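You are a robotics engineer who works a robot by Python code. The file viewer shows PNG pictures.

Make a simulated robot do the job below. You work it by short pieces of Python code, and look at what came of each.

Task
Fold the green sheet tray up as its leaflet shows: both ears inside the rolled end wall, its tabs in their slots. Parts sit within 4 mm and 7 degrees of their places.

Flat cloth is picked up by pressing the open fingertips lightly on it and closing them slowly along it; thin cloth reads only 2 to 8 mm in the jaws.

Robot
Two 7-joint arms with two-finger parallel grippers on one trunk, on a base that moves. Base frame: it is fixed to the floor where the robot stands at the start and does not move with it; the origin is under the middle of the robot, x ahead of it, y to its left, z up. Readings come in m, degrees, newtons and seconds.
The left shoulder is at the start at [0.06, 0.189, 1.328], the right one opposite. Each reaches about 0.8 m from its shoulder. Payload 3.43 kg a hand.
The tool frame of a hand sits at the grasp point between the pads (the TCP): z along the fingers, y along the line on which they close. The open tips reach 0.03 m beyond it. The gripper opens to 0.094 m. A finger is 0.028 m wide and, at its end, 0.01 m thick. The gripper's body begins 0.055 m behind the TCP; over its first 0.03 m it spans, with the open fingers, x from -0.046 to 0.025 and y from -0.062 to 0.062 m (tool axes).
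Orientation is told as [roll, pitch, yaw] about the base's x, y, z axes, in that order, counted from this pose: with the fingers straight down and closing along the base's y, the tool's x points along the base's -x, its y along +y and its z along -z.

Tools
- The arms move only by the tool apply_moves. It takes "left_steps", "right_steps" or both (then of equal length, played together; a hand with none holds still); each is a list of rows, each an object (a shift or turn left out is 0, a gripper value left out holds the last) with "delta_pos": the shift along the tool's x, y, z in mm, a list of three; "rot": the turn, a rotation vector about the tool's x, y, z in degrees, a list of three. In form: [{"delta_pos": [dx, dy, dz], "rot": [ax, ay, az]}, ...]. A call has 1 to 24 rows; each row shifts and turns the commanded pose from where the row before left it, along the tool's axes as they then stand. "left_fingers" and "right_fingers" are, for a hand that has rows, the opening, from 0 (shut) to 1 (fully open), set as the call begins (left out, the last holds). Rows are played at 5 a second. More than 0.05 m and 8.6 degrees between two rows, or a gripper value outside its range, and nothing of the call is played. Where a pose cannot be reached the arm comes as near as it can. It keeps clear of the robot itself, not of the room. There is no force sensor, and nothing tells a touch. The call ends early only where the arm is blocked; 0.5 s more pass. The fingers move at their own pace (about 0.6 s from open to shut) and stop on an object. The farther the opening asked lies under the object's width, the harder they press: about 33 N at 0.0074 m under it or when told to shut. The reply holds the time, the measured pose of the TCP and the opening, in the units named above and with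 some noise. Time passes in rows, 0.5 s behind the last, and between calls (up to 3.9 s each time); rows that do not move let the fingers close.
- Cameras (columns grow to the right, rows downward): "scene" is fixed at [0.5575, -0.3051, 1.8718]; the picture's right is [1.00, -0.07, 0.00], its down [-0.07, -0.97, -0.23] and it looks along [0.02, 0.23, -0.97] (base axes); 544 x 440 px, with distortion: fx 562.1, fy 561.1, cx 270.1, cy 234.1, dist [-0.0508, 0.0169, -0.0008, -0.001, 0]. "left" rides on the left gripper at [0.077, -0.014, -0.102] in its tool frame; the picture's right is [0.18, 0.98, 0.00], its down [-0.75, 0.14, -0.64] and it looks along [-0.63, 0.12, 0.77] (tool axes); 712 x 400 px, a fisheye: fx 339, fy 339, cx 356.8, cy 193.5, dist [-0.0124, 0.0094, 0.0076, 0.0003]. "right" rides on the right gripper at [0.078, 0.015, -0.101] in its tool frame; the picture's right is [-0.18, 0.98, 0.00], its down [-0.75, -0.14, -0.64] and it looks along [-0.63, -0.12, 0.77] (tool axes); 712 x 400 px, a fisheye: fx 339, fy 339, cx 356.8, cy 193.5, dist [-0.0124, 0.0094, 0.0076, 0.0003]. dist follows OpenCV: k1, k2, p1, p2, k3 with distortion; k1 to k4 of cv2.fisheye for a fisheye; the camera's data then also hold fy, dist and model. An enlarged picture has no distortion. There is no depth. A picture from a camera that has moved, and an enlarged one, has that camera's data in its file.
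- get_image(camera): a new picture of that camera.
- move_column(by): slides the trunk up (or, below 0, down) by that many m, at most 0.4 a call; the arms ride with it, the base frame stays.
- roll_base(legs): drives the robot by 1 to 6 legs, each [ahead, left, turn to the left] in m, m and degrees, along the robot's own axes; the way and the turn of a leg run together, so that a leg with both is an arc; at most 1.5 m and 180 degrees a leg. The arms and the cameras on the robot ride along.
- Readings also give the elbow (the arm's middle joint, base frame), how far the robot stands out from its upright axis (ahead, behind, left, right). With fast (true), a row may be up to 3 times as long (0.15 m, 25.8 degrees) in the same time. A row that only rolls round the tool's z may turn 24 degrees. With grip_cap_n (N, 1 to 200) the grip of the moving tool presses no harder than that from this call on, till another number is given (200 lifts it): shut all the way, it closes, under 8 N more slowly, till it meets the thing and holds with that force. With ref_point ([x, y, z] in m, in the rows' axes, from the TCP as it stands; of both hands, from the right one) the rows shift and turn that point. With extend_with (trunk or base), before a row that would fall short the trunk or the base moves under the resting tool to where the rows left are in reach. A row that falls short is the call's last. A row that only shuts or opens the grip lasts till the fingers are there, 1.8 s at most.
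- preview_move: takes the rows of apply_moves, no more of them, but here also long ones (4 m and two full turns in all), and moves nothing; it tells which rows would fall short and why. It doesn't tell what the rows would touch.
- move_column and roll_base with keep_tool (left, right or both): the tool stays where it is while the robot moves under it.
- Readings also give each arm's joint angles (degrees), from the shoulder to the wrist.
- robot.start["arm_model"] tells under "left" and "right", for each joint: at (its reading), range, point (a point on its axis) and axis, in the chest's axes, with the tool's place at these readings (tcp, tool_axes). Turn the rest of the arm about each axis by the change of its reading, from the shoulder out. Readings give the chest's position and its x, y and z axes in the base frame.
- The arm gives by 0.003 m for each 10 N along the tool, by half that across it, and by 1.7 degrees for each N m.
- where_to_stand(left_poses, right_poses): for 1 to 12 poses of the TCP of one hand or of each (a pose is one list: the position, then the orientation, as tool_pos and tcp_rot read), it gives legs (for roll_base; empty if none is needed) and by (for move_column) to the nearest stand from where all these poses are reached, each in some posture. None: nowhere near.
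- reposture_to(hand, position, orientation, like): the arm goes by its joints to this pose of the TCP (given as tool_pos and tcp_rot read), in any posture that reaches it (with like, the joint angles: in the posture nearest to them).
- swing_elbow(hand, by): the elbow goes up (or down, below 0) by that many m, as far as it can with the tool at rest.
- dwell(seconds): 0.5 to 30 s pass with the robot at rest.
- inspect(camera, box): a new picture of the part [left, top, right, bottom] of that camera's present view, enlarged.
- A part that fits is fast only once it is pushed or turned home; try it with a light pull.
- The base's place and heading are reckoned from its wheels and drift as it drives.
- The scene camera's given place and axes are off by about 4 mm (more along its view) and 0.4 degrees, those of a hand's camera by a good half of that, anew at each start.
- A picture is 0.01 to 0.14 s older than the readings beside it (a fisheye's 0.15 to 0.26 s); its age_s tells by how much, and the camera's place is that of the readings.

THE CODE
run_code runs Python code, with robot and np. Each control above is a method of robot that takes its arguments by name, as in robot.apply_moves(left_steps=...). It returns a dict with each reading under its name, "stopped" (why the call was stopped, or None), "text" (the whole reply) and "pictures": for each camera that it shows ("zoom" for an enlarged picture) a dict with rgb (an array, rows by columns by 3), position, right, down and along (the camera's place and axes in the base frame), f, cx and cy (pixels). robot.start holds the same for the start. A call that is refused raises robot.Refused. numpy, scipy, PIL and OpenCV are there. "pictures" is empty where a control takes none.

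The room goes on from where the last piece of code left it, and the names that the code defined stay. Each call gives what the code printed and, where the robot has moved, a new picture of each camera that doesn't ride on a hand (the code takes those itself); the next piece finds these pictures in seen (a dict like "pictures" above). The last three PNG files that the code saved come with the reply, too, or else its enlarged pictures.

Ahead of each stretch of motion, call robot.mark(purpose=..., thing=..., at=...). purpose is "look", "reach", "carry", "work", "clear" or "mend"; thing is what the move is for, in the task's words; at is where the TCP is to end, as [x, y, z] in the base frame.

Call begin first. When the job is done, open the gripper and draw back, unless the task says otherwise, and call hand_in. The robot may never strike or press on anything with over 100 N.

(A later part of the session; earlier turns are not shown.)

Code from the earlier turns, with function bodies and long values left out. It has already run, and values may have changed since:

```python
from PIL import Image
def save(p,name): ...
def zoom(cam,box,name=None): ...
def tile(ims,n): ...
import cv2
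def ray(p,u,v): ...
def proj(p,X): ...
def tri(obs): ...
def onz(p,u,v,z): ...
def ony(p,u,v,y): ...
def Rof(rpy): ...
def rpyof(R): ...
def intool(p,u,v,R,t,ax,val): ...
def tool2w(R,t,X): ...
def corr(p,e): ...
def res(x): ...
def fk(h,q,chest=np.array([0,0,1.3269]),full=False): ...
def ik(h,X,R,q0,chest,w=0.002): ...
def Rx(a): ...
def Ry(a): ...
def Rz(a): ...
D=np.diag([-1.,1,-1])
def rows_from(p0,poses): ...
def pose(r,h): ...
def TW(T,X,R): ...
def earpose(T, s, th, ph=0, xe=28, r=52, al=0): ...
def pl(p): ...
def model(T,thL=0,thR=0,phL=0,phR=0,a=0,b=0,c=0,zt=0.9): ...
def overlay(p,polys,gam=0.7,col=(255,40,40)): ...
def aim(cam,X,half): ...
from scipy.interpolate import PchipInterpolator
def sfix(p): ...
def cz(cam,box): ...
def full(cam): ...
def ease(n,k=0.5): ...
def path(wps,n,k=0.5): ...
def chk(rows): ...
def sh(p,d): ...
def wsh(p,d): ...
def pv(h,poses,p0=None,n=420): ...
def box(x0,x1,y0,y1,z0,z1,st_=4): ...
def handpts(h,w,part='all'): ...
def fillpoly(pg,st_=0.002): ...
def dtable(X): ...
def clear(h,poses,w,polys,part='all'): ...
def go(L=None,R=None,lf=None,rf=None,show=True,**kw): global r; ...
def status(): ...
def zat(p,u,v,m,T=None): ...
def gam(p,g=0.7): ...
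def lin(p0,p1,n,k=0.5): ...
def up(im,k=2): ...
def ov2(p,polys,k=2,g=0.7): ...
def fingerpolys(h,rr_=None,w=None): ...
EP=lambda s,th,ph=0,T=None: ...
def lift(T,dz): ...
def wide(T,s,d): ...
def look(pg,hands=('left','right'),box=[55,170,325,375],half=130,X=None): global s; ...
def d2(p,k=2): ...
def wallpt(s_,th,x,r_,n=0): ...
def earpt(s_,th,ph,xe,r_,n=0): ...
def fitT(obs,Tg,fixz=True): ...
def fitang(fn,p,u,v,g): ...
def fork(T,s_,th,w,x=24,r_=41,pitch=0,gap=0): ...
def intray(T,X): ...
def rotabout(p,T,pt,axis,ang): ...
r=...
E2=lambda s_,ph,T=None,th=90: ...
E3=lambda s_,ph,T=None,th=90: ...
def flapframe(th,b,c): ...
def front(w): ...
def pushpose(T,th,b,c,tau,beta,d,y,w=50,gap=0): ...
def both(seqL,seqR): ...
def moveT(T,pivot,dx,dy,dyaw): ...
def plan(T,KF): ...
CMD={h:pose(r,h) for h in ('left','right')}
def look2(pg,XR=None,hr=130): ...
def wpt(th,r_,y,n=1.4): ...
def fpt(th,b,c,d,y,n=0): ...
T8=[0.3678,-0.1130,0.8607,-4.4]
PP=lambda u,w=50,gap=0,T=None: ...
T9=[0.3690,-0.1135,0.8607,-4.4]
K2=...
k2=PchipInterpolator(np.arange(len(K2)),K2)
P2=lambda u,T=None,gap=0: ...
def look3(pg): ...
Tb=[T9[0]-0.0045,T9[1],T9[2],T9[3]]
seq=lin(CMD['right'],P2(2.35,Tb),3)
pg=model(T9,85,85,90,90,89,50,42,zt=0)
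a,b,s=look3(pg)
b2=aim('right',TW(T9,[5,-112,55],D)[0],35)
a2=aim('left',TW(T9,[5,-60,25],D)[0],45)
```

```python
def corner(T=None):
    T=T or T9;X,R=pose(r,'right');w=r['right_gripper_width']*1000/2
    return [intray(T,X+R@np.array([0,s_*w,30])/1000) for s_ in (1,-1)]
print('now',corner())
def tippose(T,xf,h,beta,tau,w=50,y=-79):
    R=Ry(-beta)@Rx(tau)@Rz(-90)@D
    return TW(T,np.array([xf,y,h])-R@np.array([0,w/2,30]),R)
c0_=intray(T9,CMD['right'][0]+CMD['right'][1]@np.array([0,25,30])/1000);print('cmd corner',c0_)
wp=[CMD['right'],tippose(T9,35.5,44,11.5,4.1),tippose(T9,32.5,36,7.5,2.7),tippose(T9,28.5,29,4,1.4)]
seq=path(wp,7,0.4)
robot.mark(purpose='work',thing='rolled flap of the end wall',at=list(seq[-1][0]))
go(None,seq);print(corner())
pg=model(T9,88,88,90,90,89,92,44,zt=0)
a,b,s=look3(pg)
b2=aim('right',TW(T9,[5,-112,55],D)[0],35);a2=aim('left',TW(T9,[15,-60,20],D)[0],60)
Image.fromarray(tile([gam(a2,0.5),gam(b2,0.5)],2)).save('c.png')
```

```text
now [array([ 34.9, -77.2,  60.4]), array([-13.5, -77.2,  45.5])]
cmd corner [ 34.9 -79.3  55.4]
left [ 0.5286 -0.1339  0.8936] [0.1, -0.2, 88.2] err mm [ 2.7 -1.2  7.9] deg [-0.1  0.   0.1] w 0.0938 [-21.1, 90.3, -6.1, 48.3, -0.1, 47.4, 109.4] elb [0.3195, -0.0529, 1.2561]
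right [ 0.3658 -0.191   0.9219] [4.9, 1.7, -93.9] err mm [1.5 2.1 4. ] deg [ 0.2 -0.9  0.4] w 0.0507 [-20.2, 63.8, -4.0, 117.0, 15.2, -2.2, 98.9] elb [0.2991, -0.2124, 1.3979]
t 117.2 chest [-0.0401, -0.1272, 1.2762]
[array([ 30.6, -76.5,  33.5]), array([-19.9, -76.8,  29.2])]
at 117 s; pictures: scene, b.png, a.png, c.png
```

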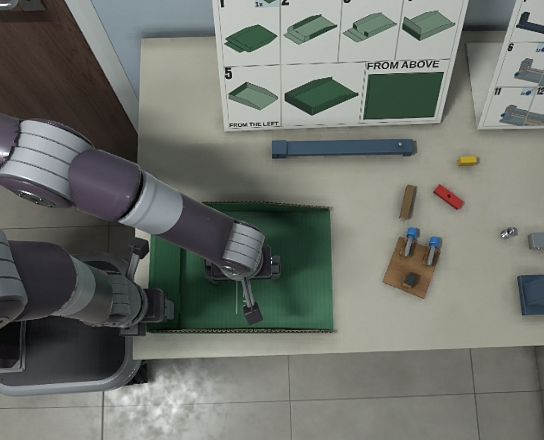

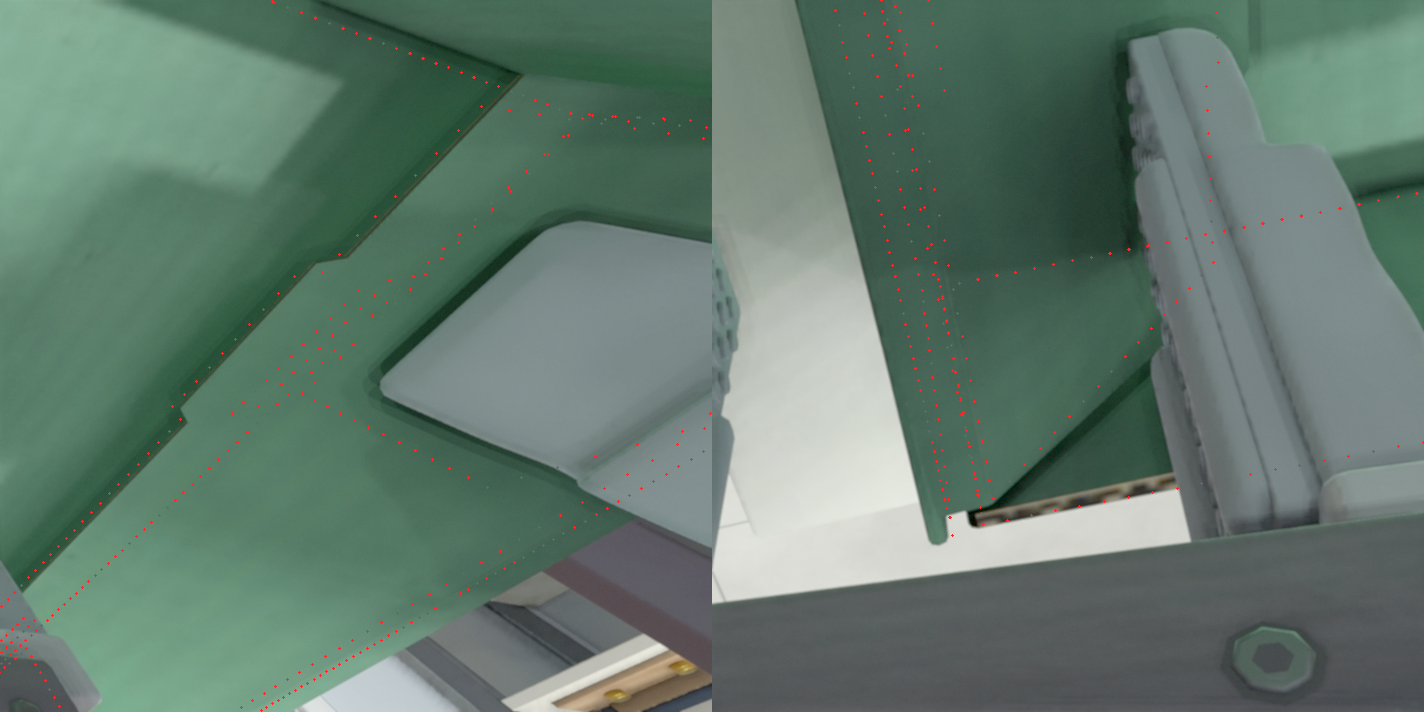

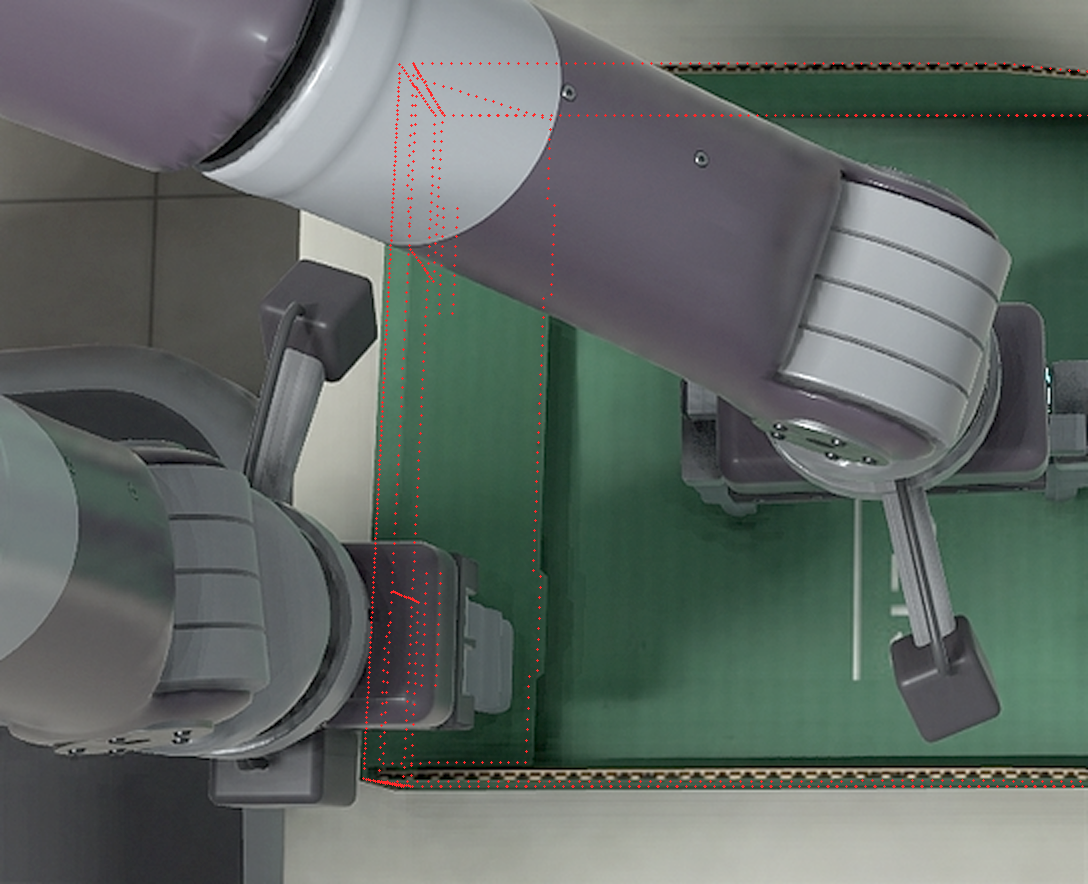

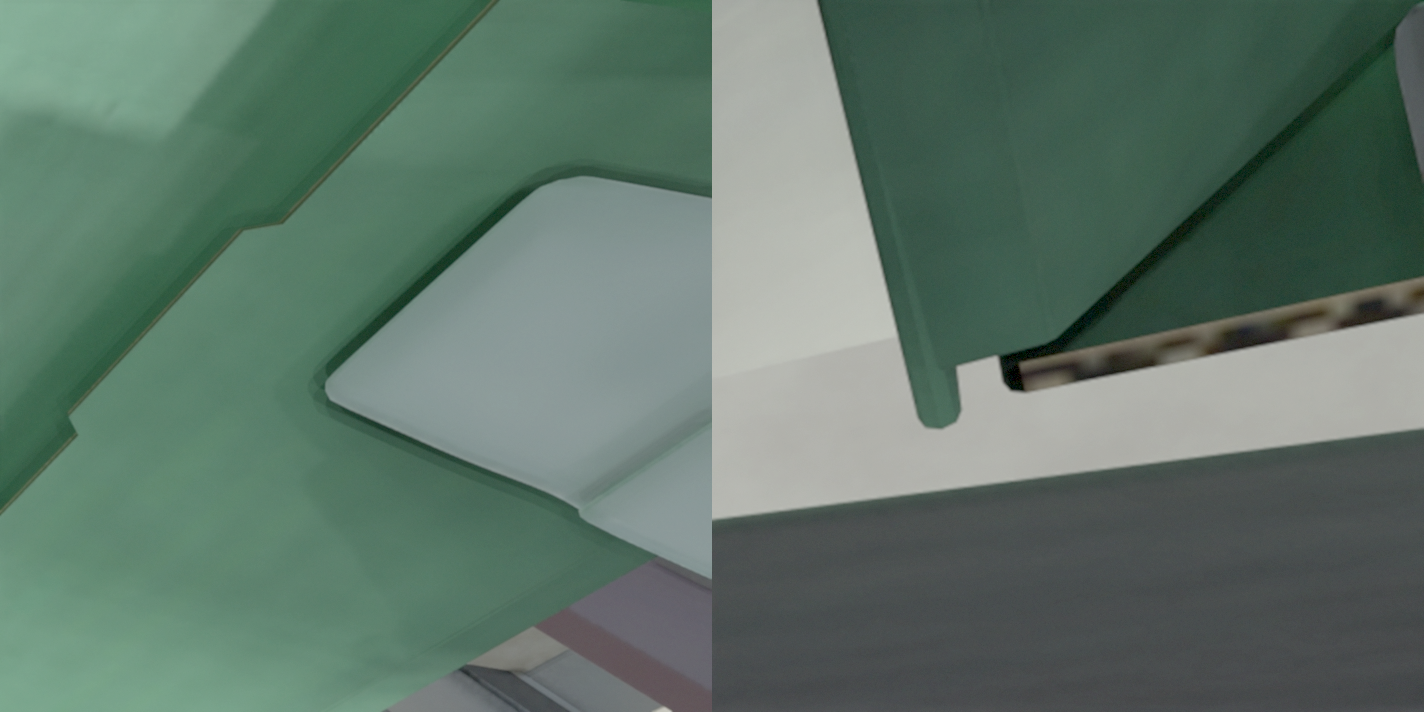

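```python
wp=[CMD['right'],tippose(T9,27.2,20,1.5,0.5),tippose(T9,26.5,10.5,0,0)]
seq=path(wp,5,0.4)
robot.mark(purpose='work',thing='rolled flap of the end wall',at=list(seq[-1][0]))
go(None,seq);print(corner())
pg=model(T9,90,90,90,90,89,95,60,zt=0)
a,b,s=look3(pg)
b2=aim('right',TW(T9,[5,-112,55],D)[0],35);a2=aim('left',TW(T9,[15,-50,10],D)[0],55)
Image.fromarray(tile([gam(a2,0.5),gam(b2,0.5)],2)).save('c.png')
```

```text
left [ 0.5285 -0.1339  0.8936] [0.1, -0.2, 88.2] err mm [ 2.6 -1.2  7.9] deg [-0.1  0.   0.1] w 0.0938 [-21.1, 90.3, -6.1, 48.4, -0.1, 47.4, 109.4] elb [0.3195, -0.0529, 1.2561]
right [ 0.3656 -0.1909  0.9104] [1.9, -0.1, -94.5] err mm [1.2 1.5 9.2] deg [-0.2 -1.9 -0.1] w 0.0505 [-20.6, 68.9, -8.6, 114.9, -16.8, 3.2, 131.8] elb [0.3032, -0.2078, 1.3832]
t 120.0 chest [-0.0402, -0.1271, 1.2762]
[array([ 28.8, -77.5,  20.6]), array([-21.7, -77.4,  18.9])]
at 120 s; pictures: scene, b.png, a.png, c.png
```

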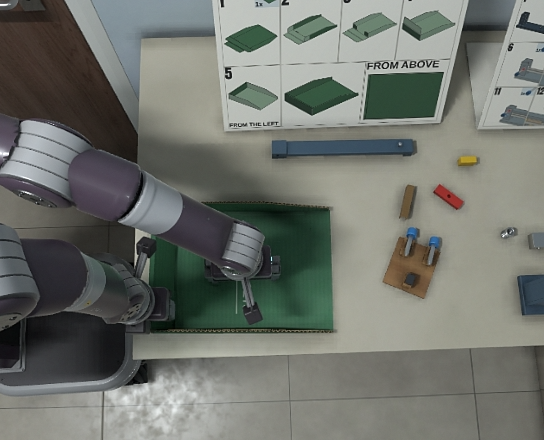

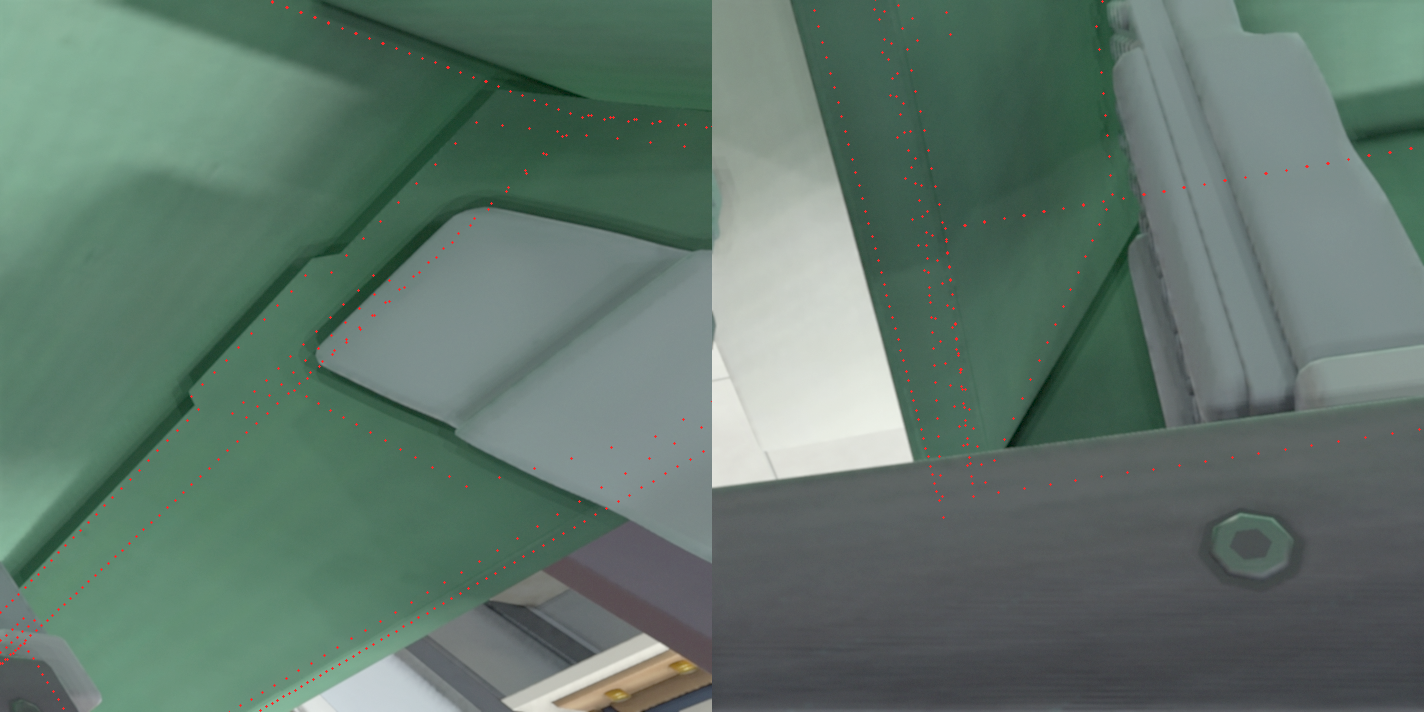

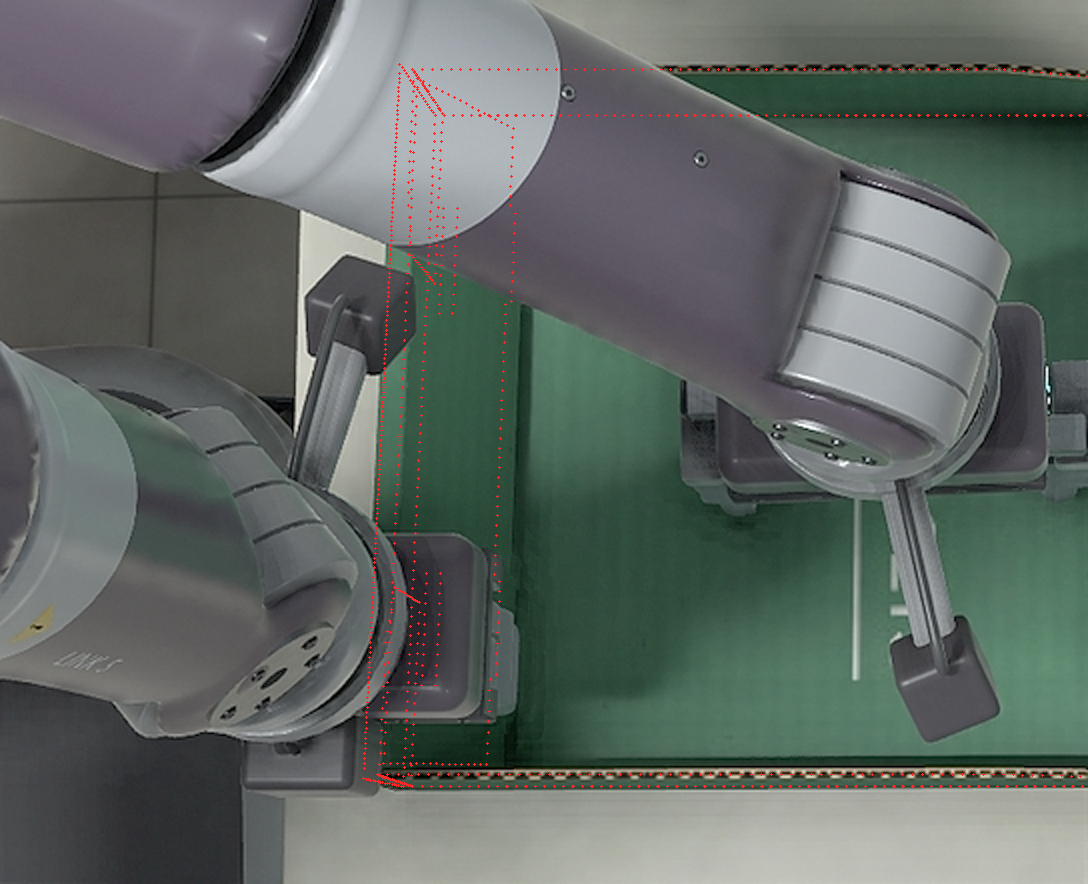

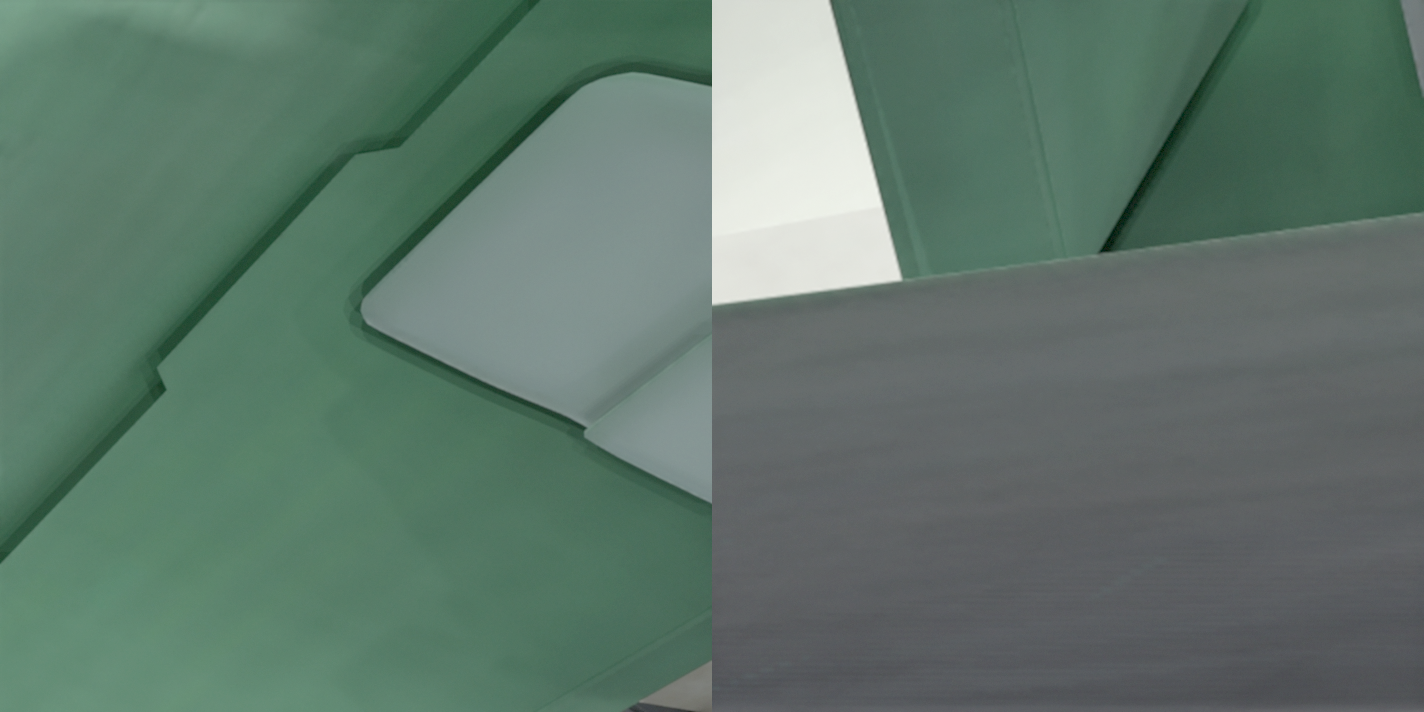

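```python
mid=tippose(T9,26.5,16.5,0,0)
robot.mark(purpose='work',thing='tabs of the rolled flap',at=list(mid[0]))
go(None,lin(CMD['right'],mid,2)+[mid],rf=28/94);print(corner())
pg=model(T9,90,90,90,90,90,90,75,zt=0)
a,b,s=look3(pg)
b2=aim('right',TW(T9,[5,-85,50],D)[0],50);a2=aim('left',TW(T9,[10,-45,5],D)[0],45)
Image.fromarray(tile([gam(a2,0.5),gam(b2,0.5)],2)).save('c.png')
```

```text
left [ 0.527  -0.1339  0.8929] [0.0, -0.1, 88.1] err mm [ 1.1 -1.2  7.2] deg [-0.2 -0.1 -0. ] w 0.0931 [-21.1, 90.0, -5.9, 48.8, -0.2, 47.1, 109.4] elb [0.3194, -0.0516, 1.2555]
right [ 0.3664 -0.1903  0.913 ] [1.9, 0.1, -94.6] err mm [2.  2.1 5.8] deg [-0.  -1.9 -0.2] w 0.0293 [-20.6, 68.4, -8.9, 115.4, -13.8, 3.4, 128.8] elb [0.3008, -0.212, 1.3854]
t 120.8 chest [-0.0403, -0.1272, 1.2762]
[array([ 18.9, -76.8,  22.8]), array([-10.3, -76.7,  21.8])]
at 121 s; pictures: scene, b.png, a.png, c.png
```

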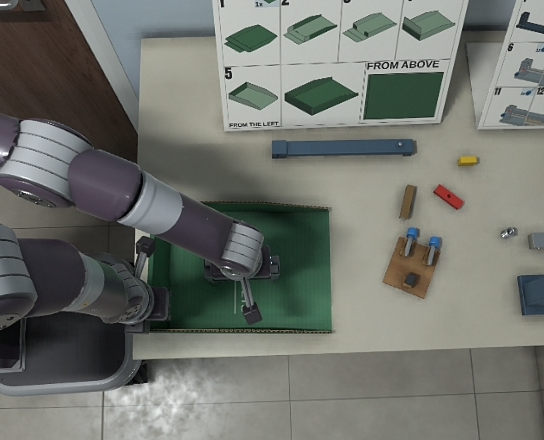

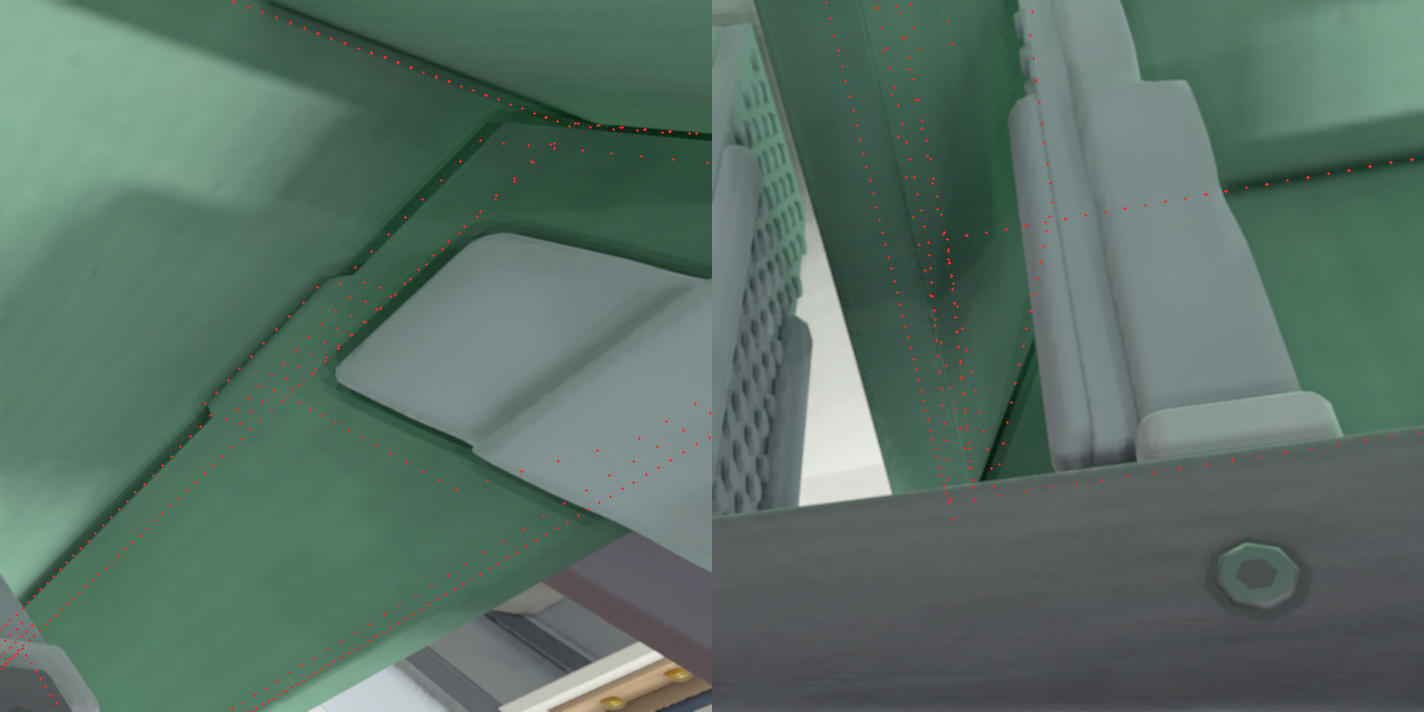

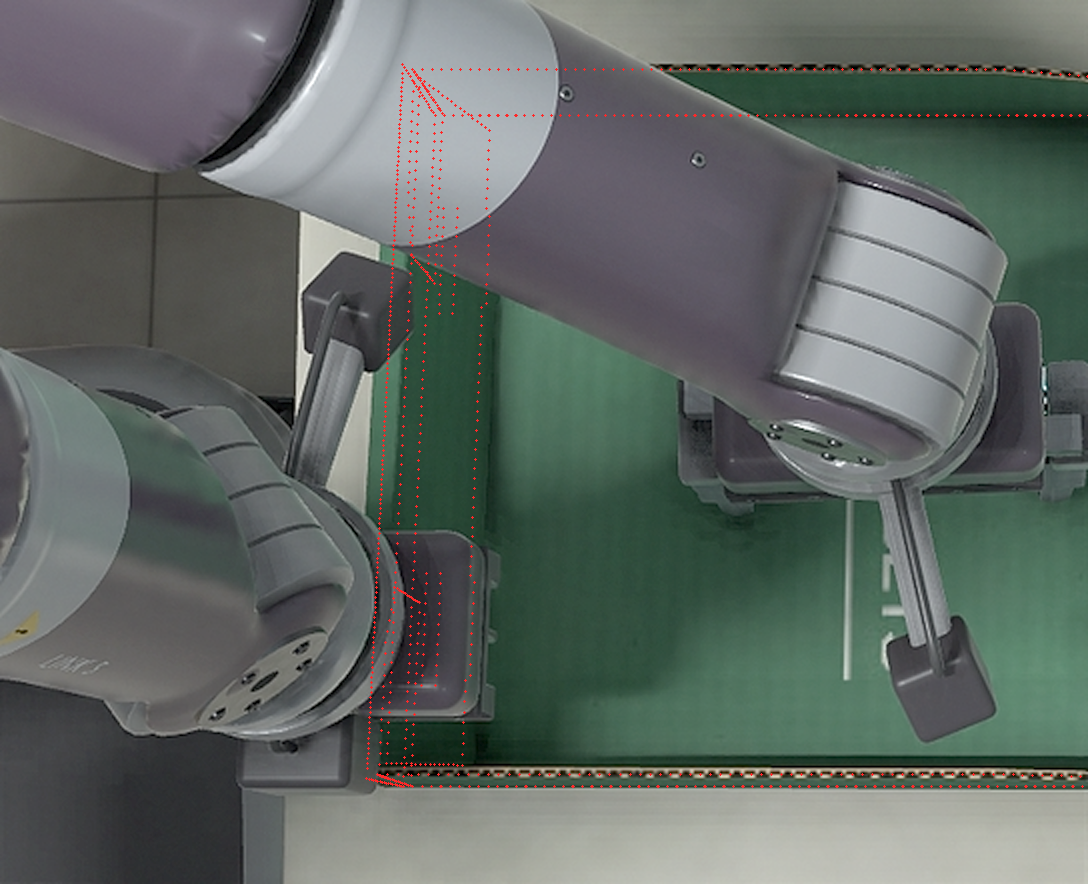

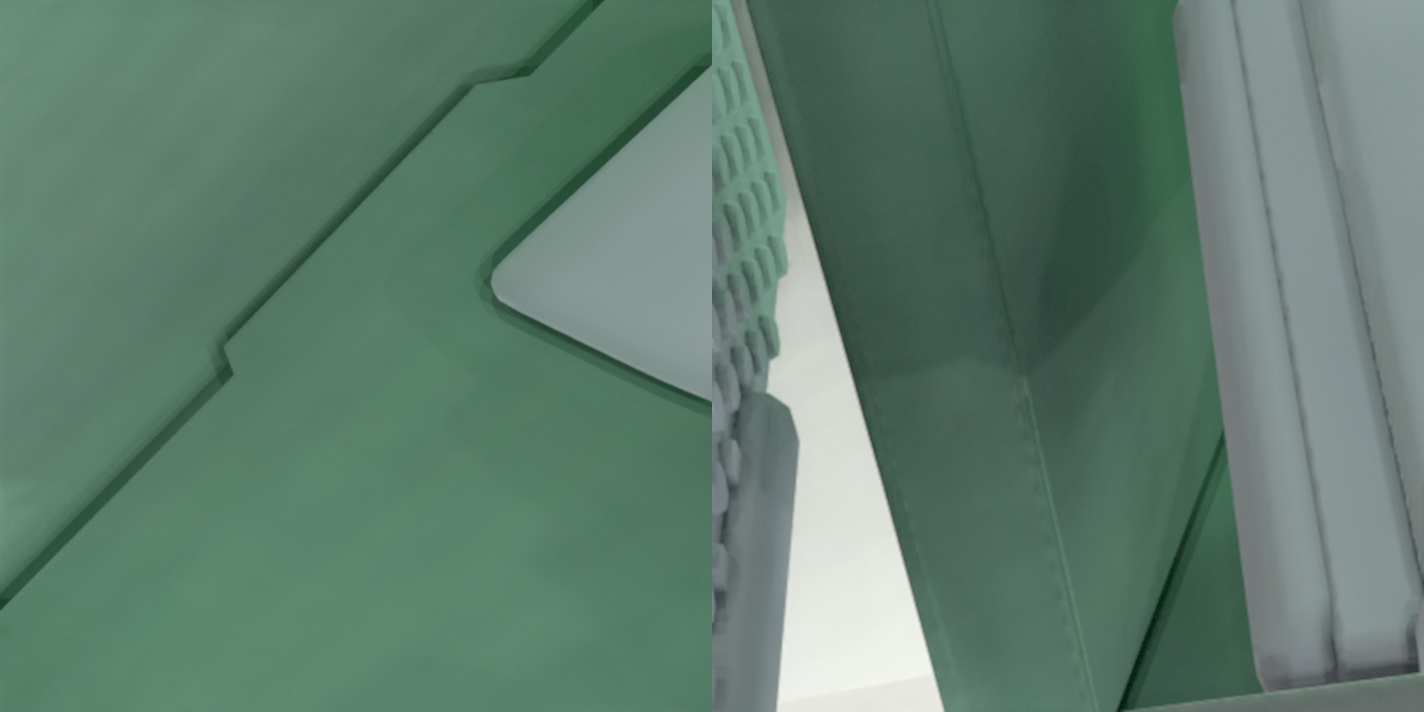

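```python
T10=[0.3665,-0.1133,0.8607,-4.4]
pin=TW(T10,[3.2,-79,19+30],Rz(-90)@D)
robot.mark(purpose='work',thing='tabs of the rolled flap',at=list(pin[0]))
go(None,[pin]*4,rf=0.0);print(corner(T10))
pg=model(T10,90,90,90,90,90,90,90,zt=0)
a,b,s=look3(pg)
b2=aim('right',TW(T10,[5,-70,50],D)[0],60);a2=aim('left',TW(T10,[8,-45,5],D)[0],40)
Image.fromarray(tile([gam(a2,0.5),gam(b2,0.5)],2)).save('c.png')
```

```text
left [ 0.5279 -0.1333  0.893 ] [0.2, -0.1, 88.1] err mm [ 2.  -0.6  7.3] deg [-0.2  0.1  0. ] w 0.0937 [-21.0, 90.5, -6.2, 48.0, 0.0, 47.9, 109.2] elb [0.321, -0.0551, 1.2562]
right [ 0.3655 -0.1881  0.9157] [2.7, -0.1, -94.7] err mm [1.9 4.2 6. ] deg [-0.3 -2.7 -0.3] w 0.0181 [-20.9, 67.6, -8.2, 115.4, -22.4, 3.1, 137.8] elb [0.3022, -0.2107, 1.3859]
t 121.7 chest [-0.0403, -0.1275, 1.2743]
[array([ 15.2, -74.8,  25.5]), array([ -2.9, -74.7,  24.6])]
at 122 s; pictures: scene, b.png, a.png, c.png
```

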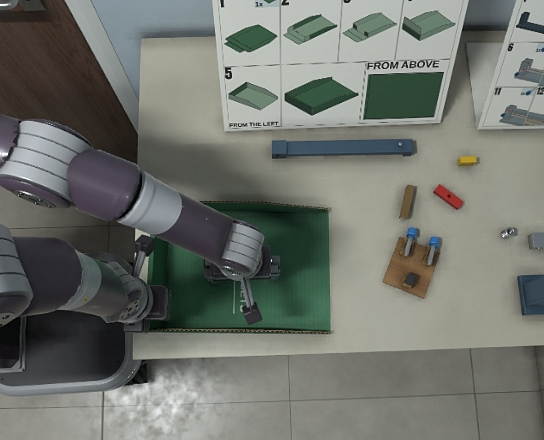

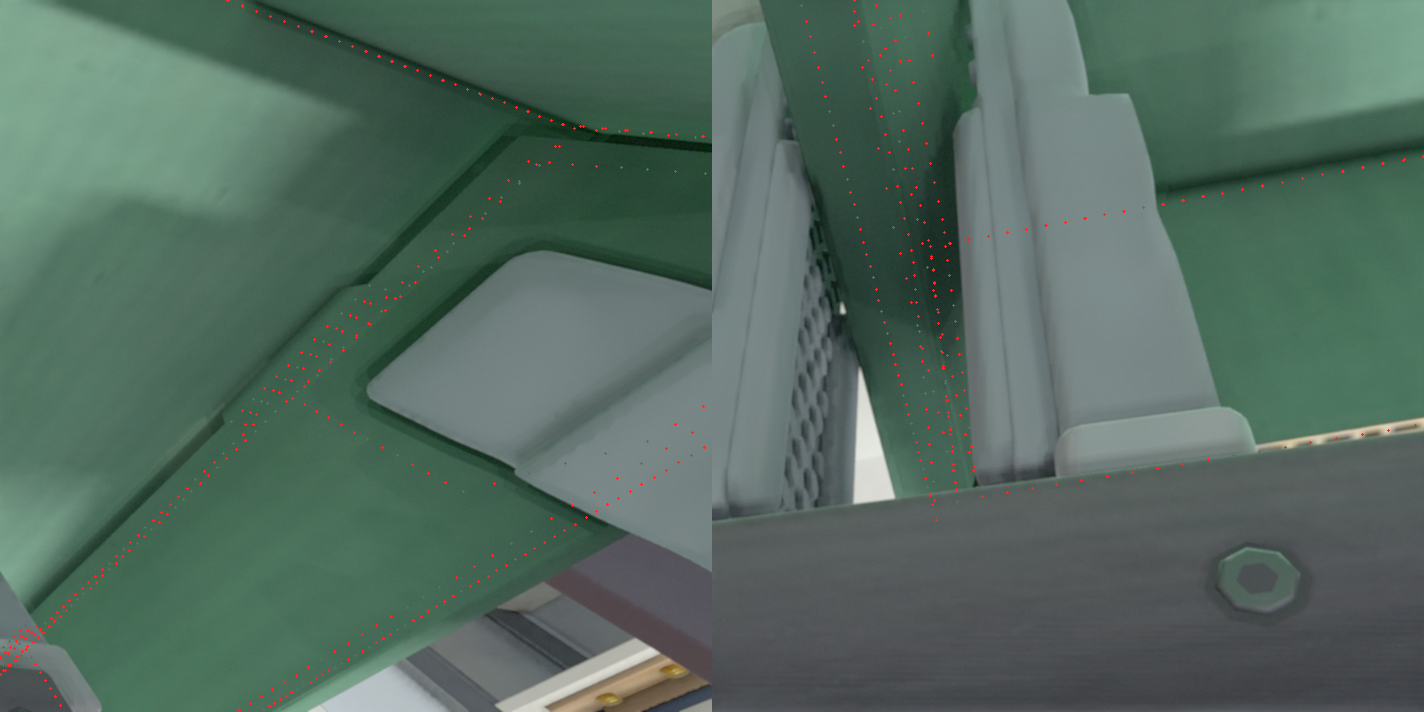

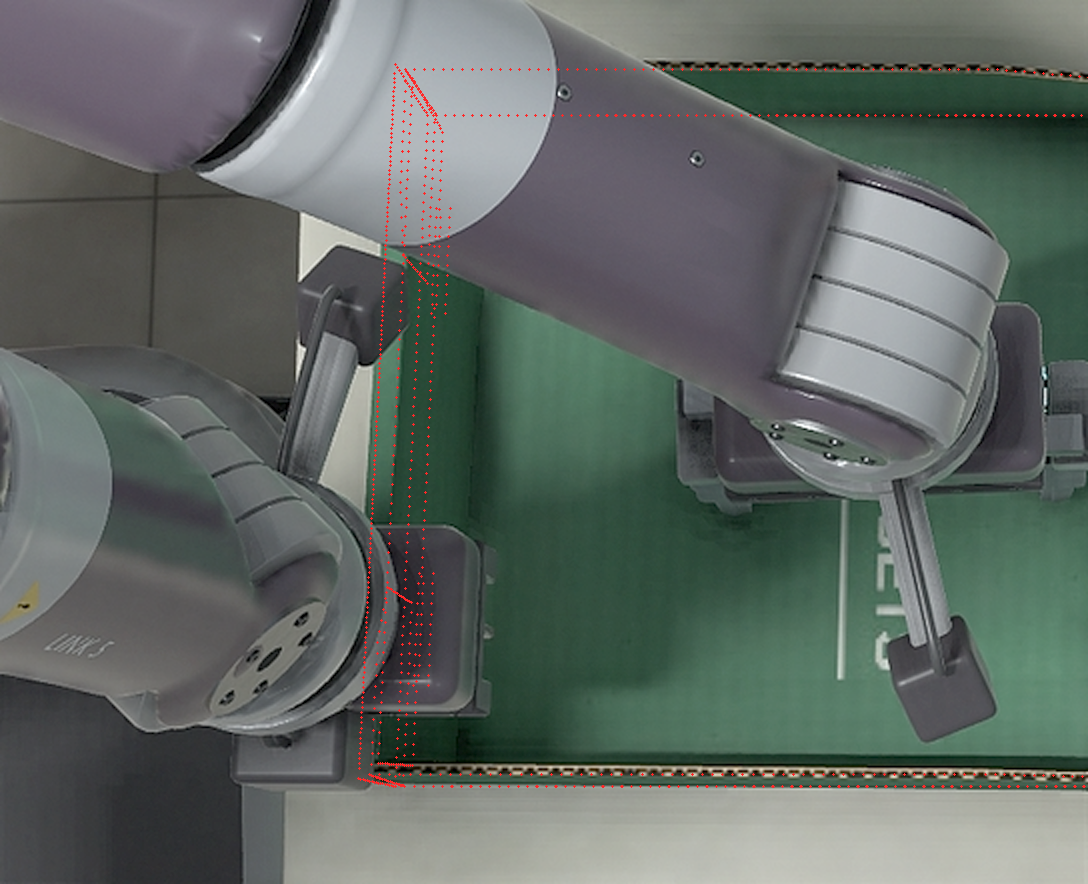

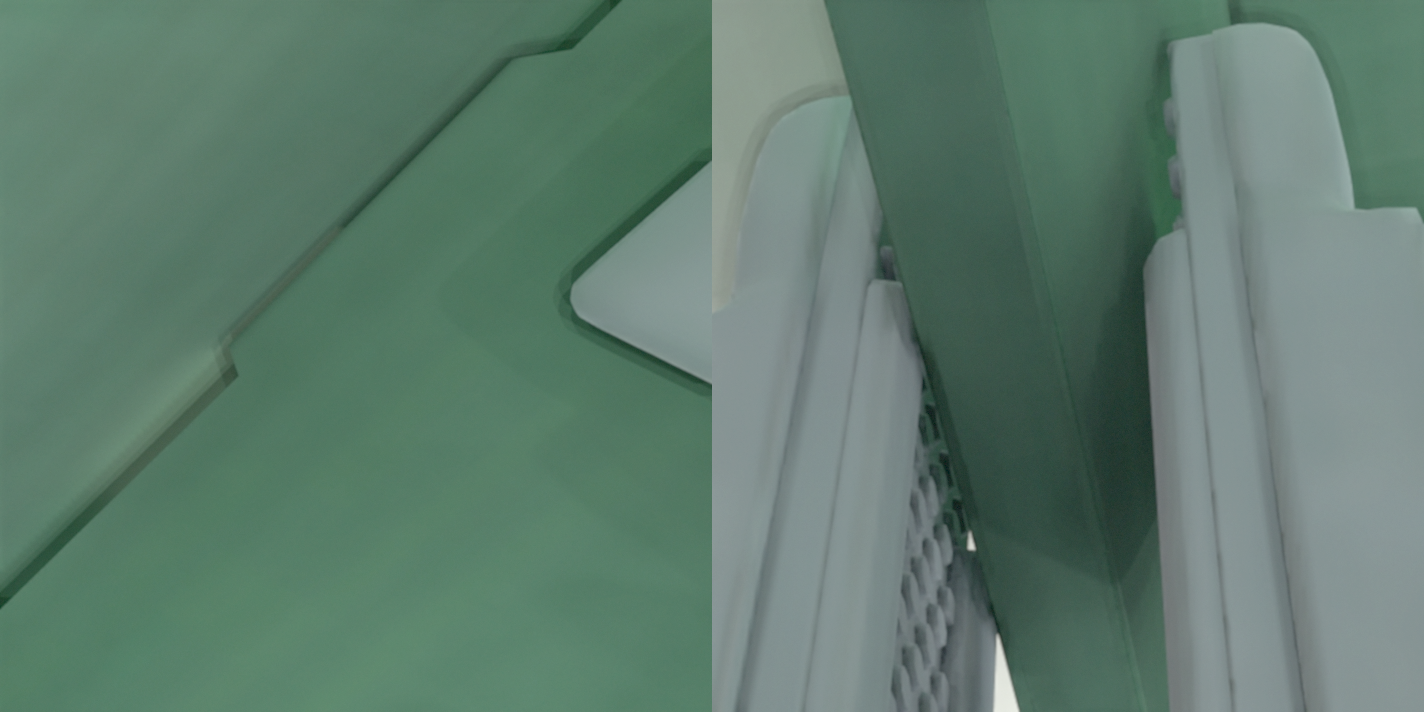

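```python
s=cz('scene',[100,185,350,345]);Image.fromarray(up(gam(s),3)).save('a.png')
a2=aim('left',TW(T10,[8,-45,5],D)[0],40)
for uv in ((232,345),(512,58)): print('tab corner',intray(T10,onz(a2,*uv,0.8607+0.0025)))
b3=cz('right',[200,0,500,120]);a3=aim('left',TW(T10,[8,20,45],D)[0],60)
Image.fromarray(tile([overlay(b3,pg,0.5),overlay(a3,pg,0.5)],2)).save('b.png')
```

```text
tab corner [ 17.2 -46.5   2.5]
tab corner [ 17.5 -78.4   2.5]
at 122 s; pictures: a.png, b.png
```

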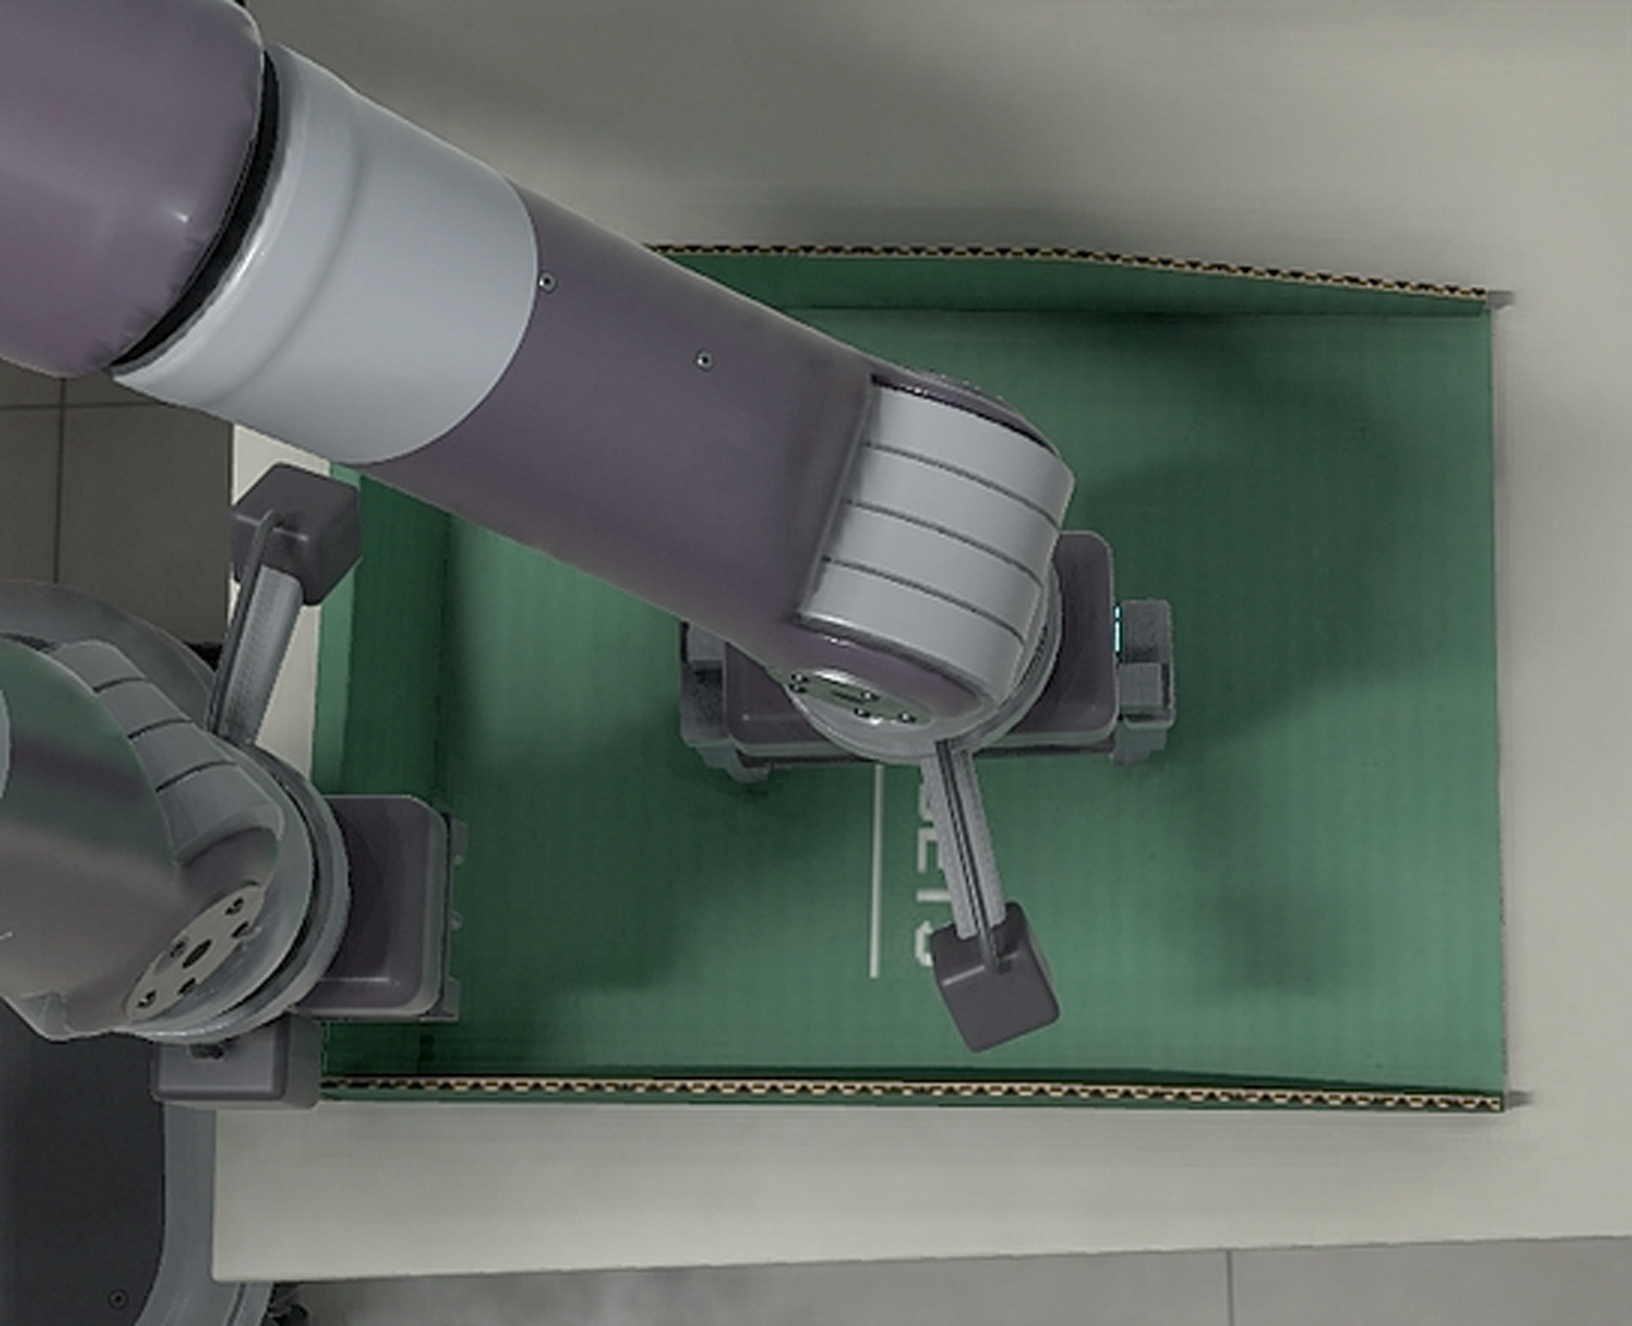

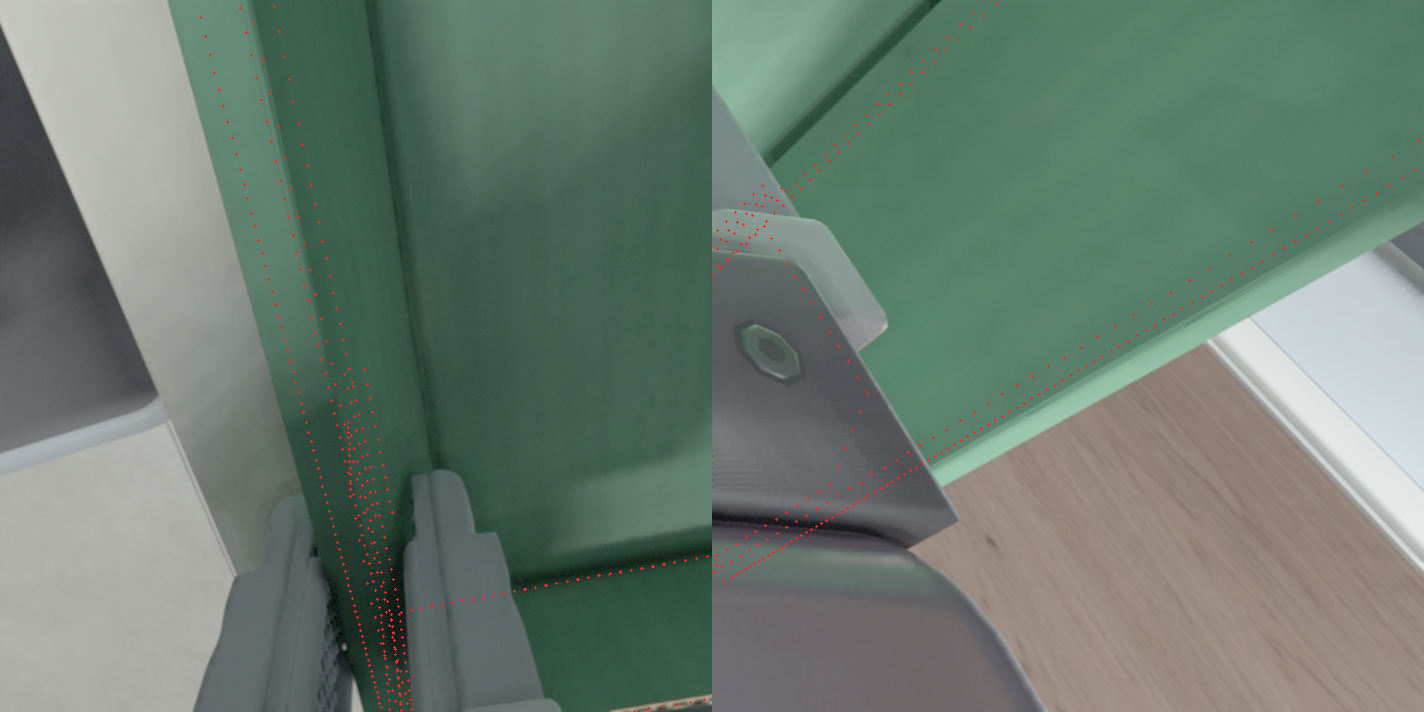

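```python
T10=[0.3648,-0.1125,0.8607,-4.8]
upp=wsh(CMD['right'],[0,0,8])
robot.mark(purpose='work',thing='tabs of the rolled flap',at=list(upp[0]))
go(None,lin(CMD['right'],upp,3)+[upp]*2);print(corner(T10))
pg=model(T10,90,90,90,90,90,90,90,zt=0)
def look4():
    global a2,b2,s
    s=cz('scene',[100,185,350,345]);Image.fromarray(ov2(s,pg,2)).save('a.png')
    b2=cz('right',[230,0,480,200]);a2=aim('left',TW(T10,[8,-45,5],D)[0],40)
    Image.fromarray(tile([gam(a2,0.5),gam(b2,0.5)],2)).save('c.png')
look4()
```

```text
left [ 0.5272 -0.1332  0.8957] [0.7, 0.1, 88.1] err mm [ 1.3 -0.5 10. ] deg [-0.4  0.6  0. ] w 0.0937 [-21.0, 90.6, -6.5, 47.6, 0.3, 49.0, 109.1] elb [0.3188, -0.0511, 1.2543]
right [ 0.3649 -0.1891  0.9198] [2.0, 0.0, -94.7] err mm [1.3 3.2 2.1] deg [-0.2 -2.  -0.3] w 0.0135 [-20.8, 66.9, -8.7, 116.4, -16.1, 3.6, 131.3] elb [0.2996, -0.2112, 1.3901]
t 122.8 chest [-0.0381, -0.1273, 1.2751]
[array([ 14.3, -76.3,  29.4]), array([  0.8, -76.3,  28.9])]
at 123 s; pictures: scene, a.png, c.png
```

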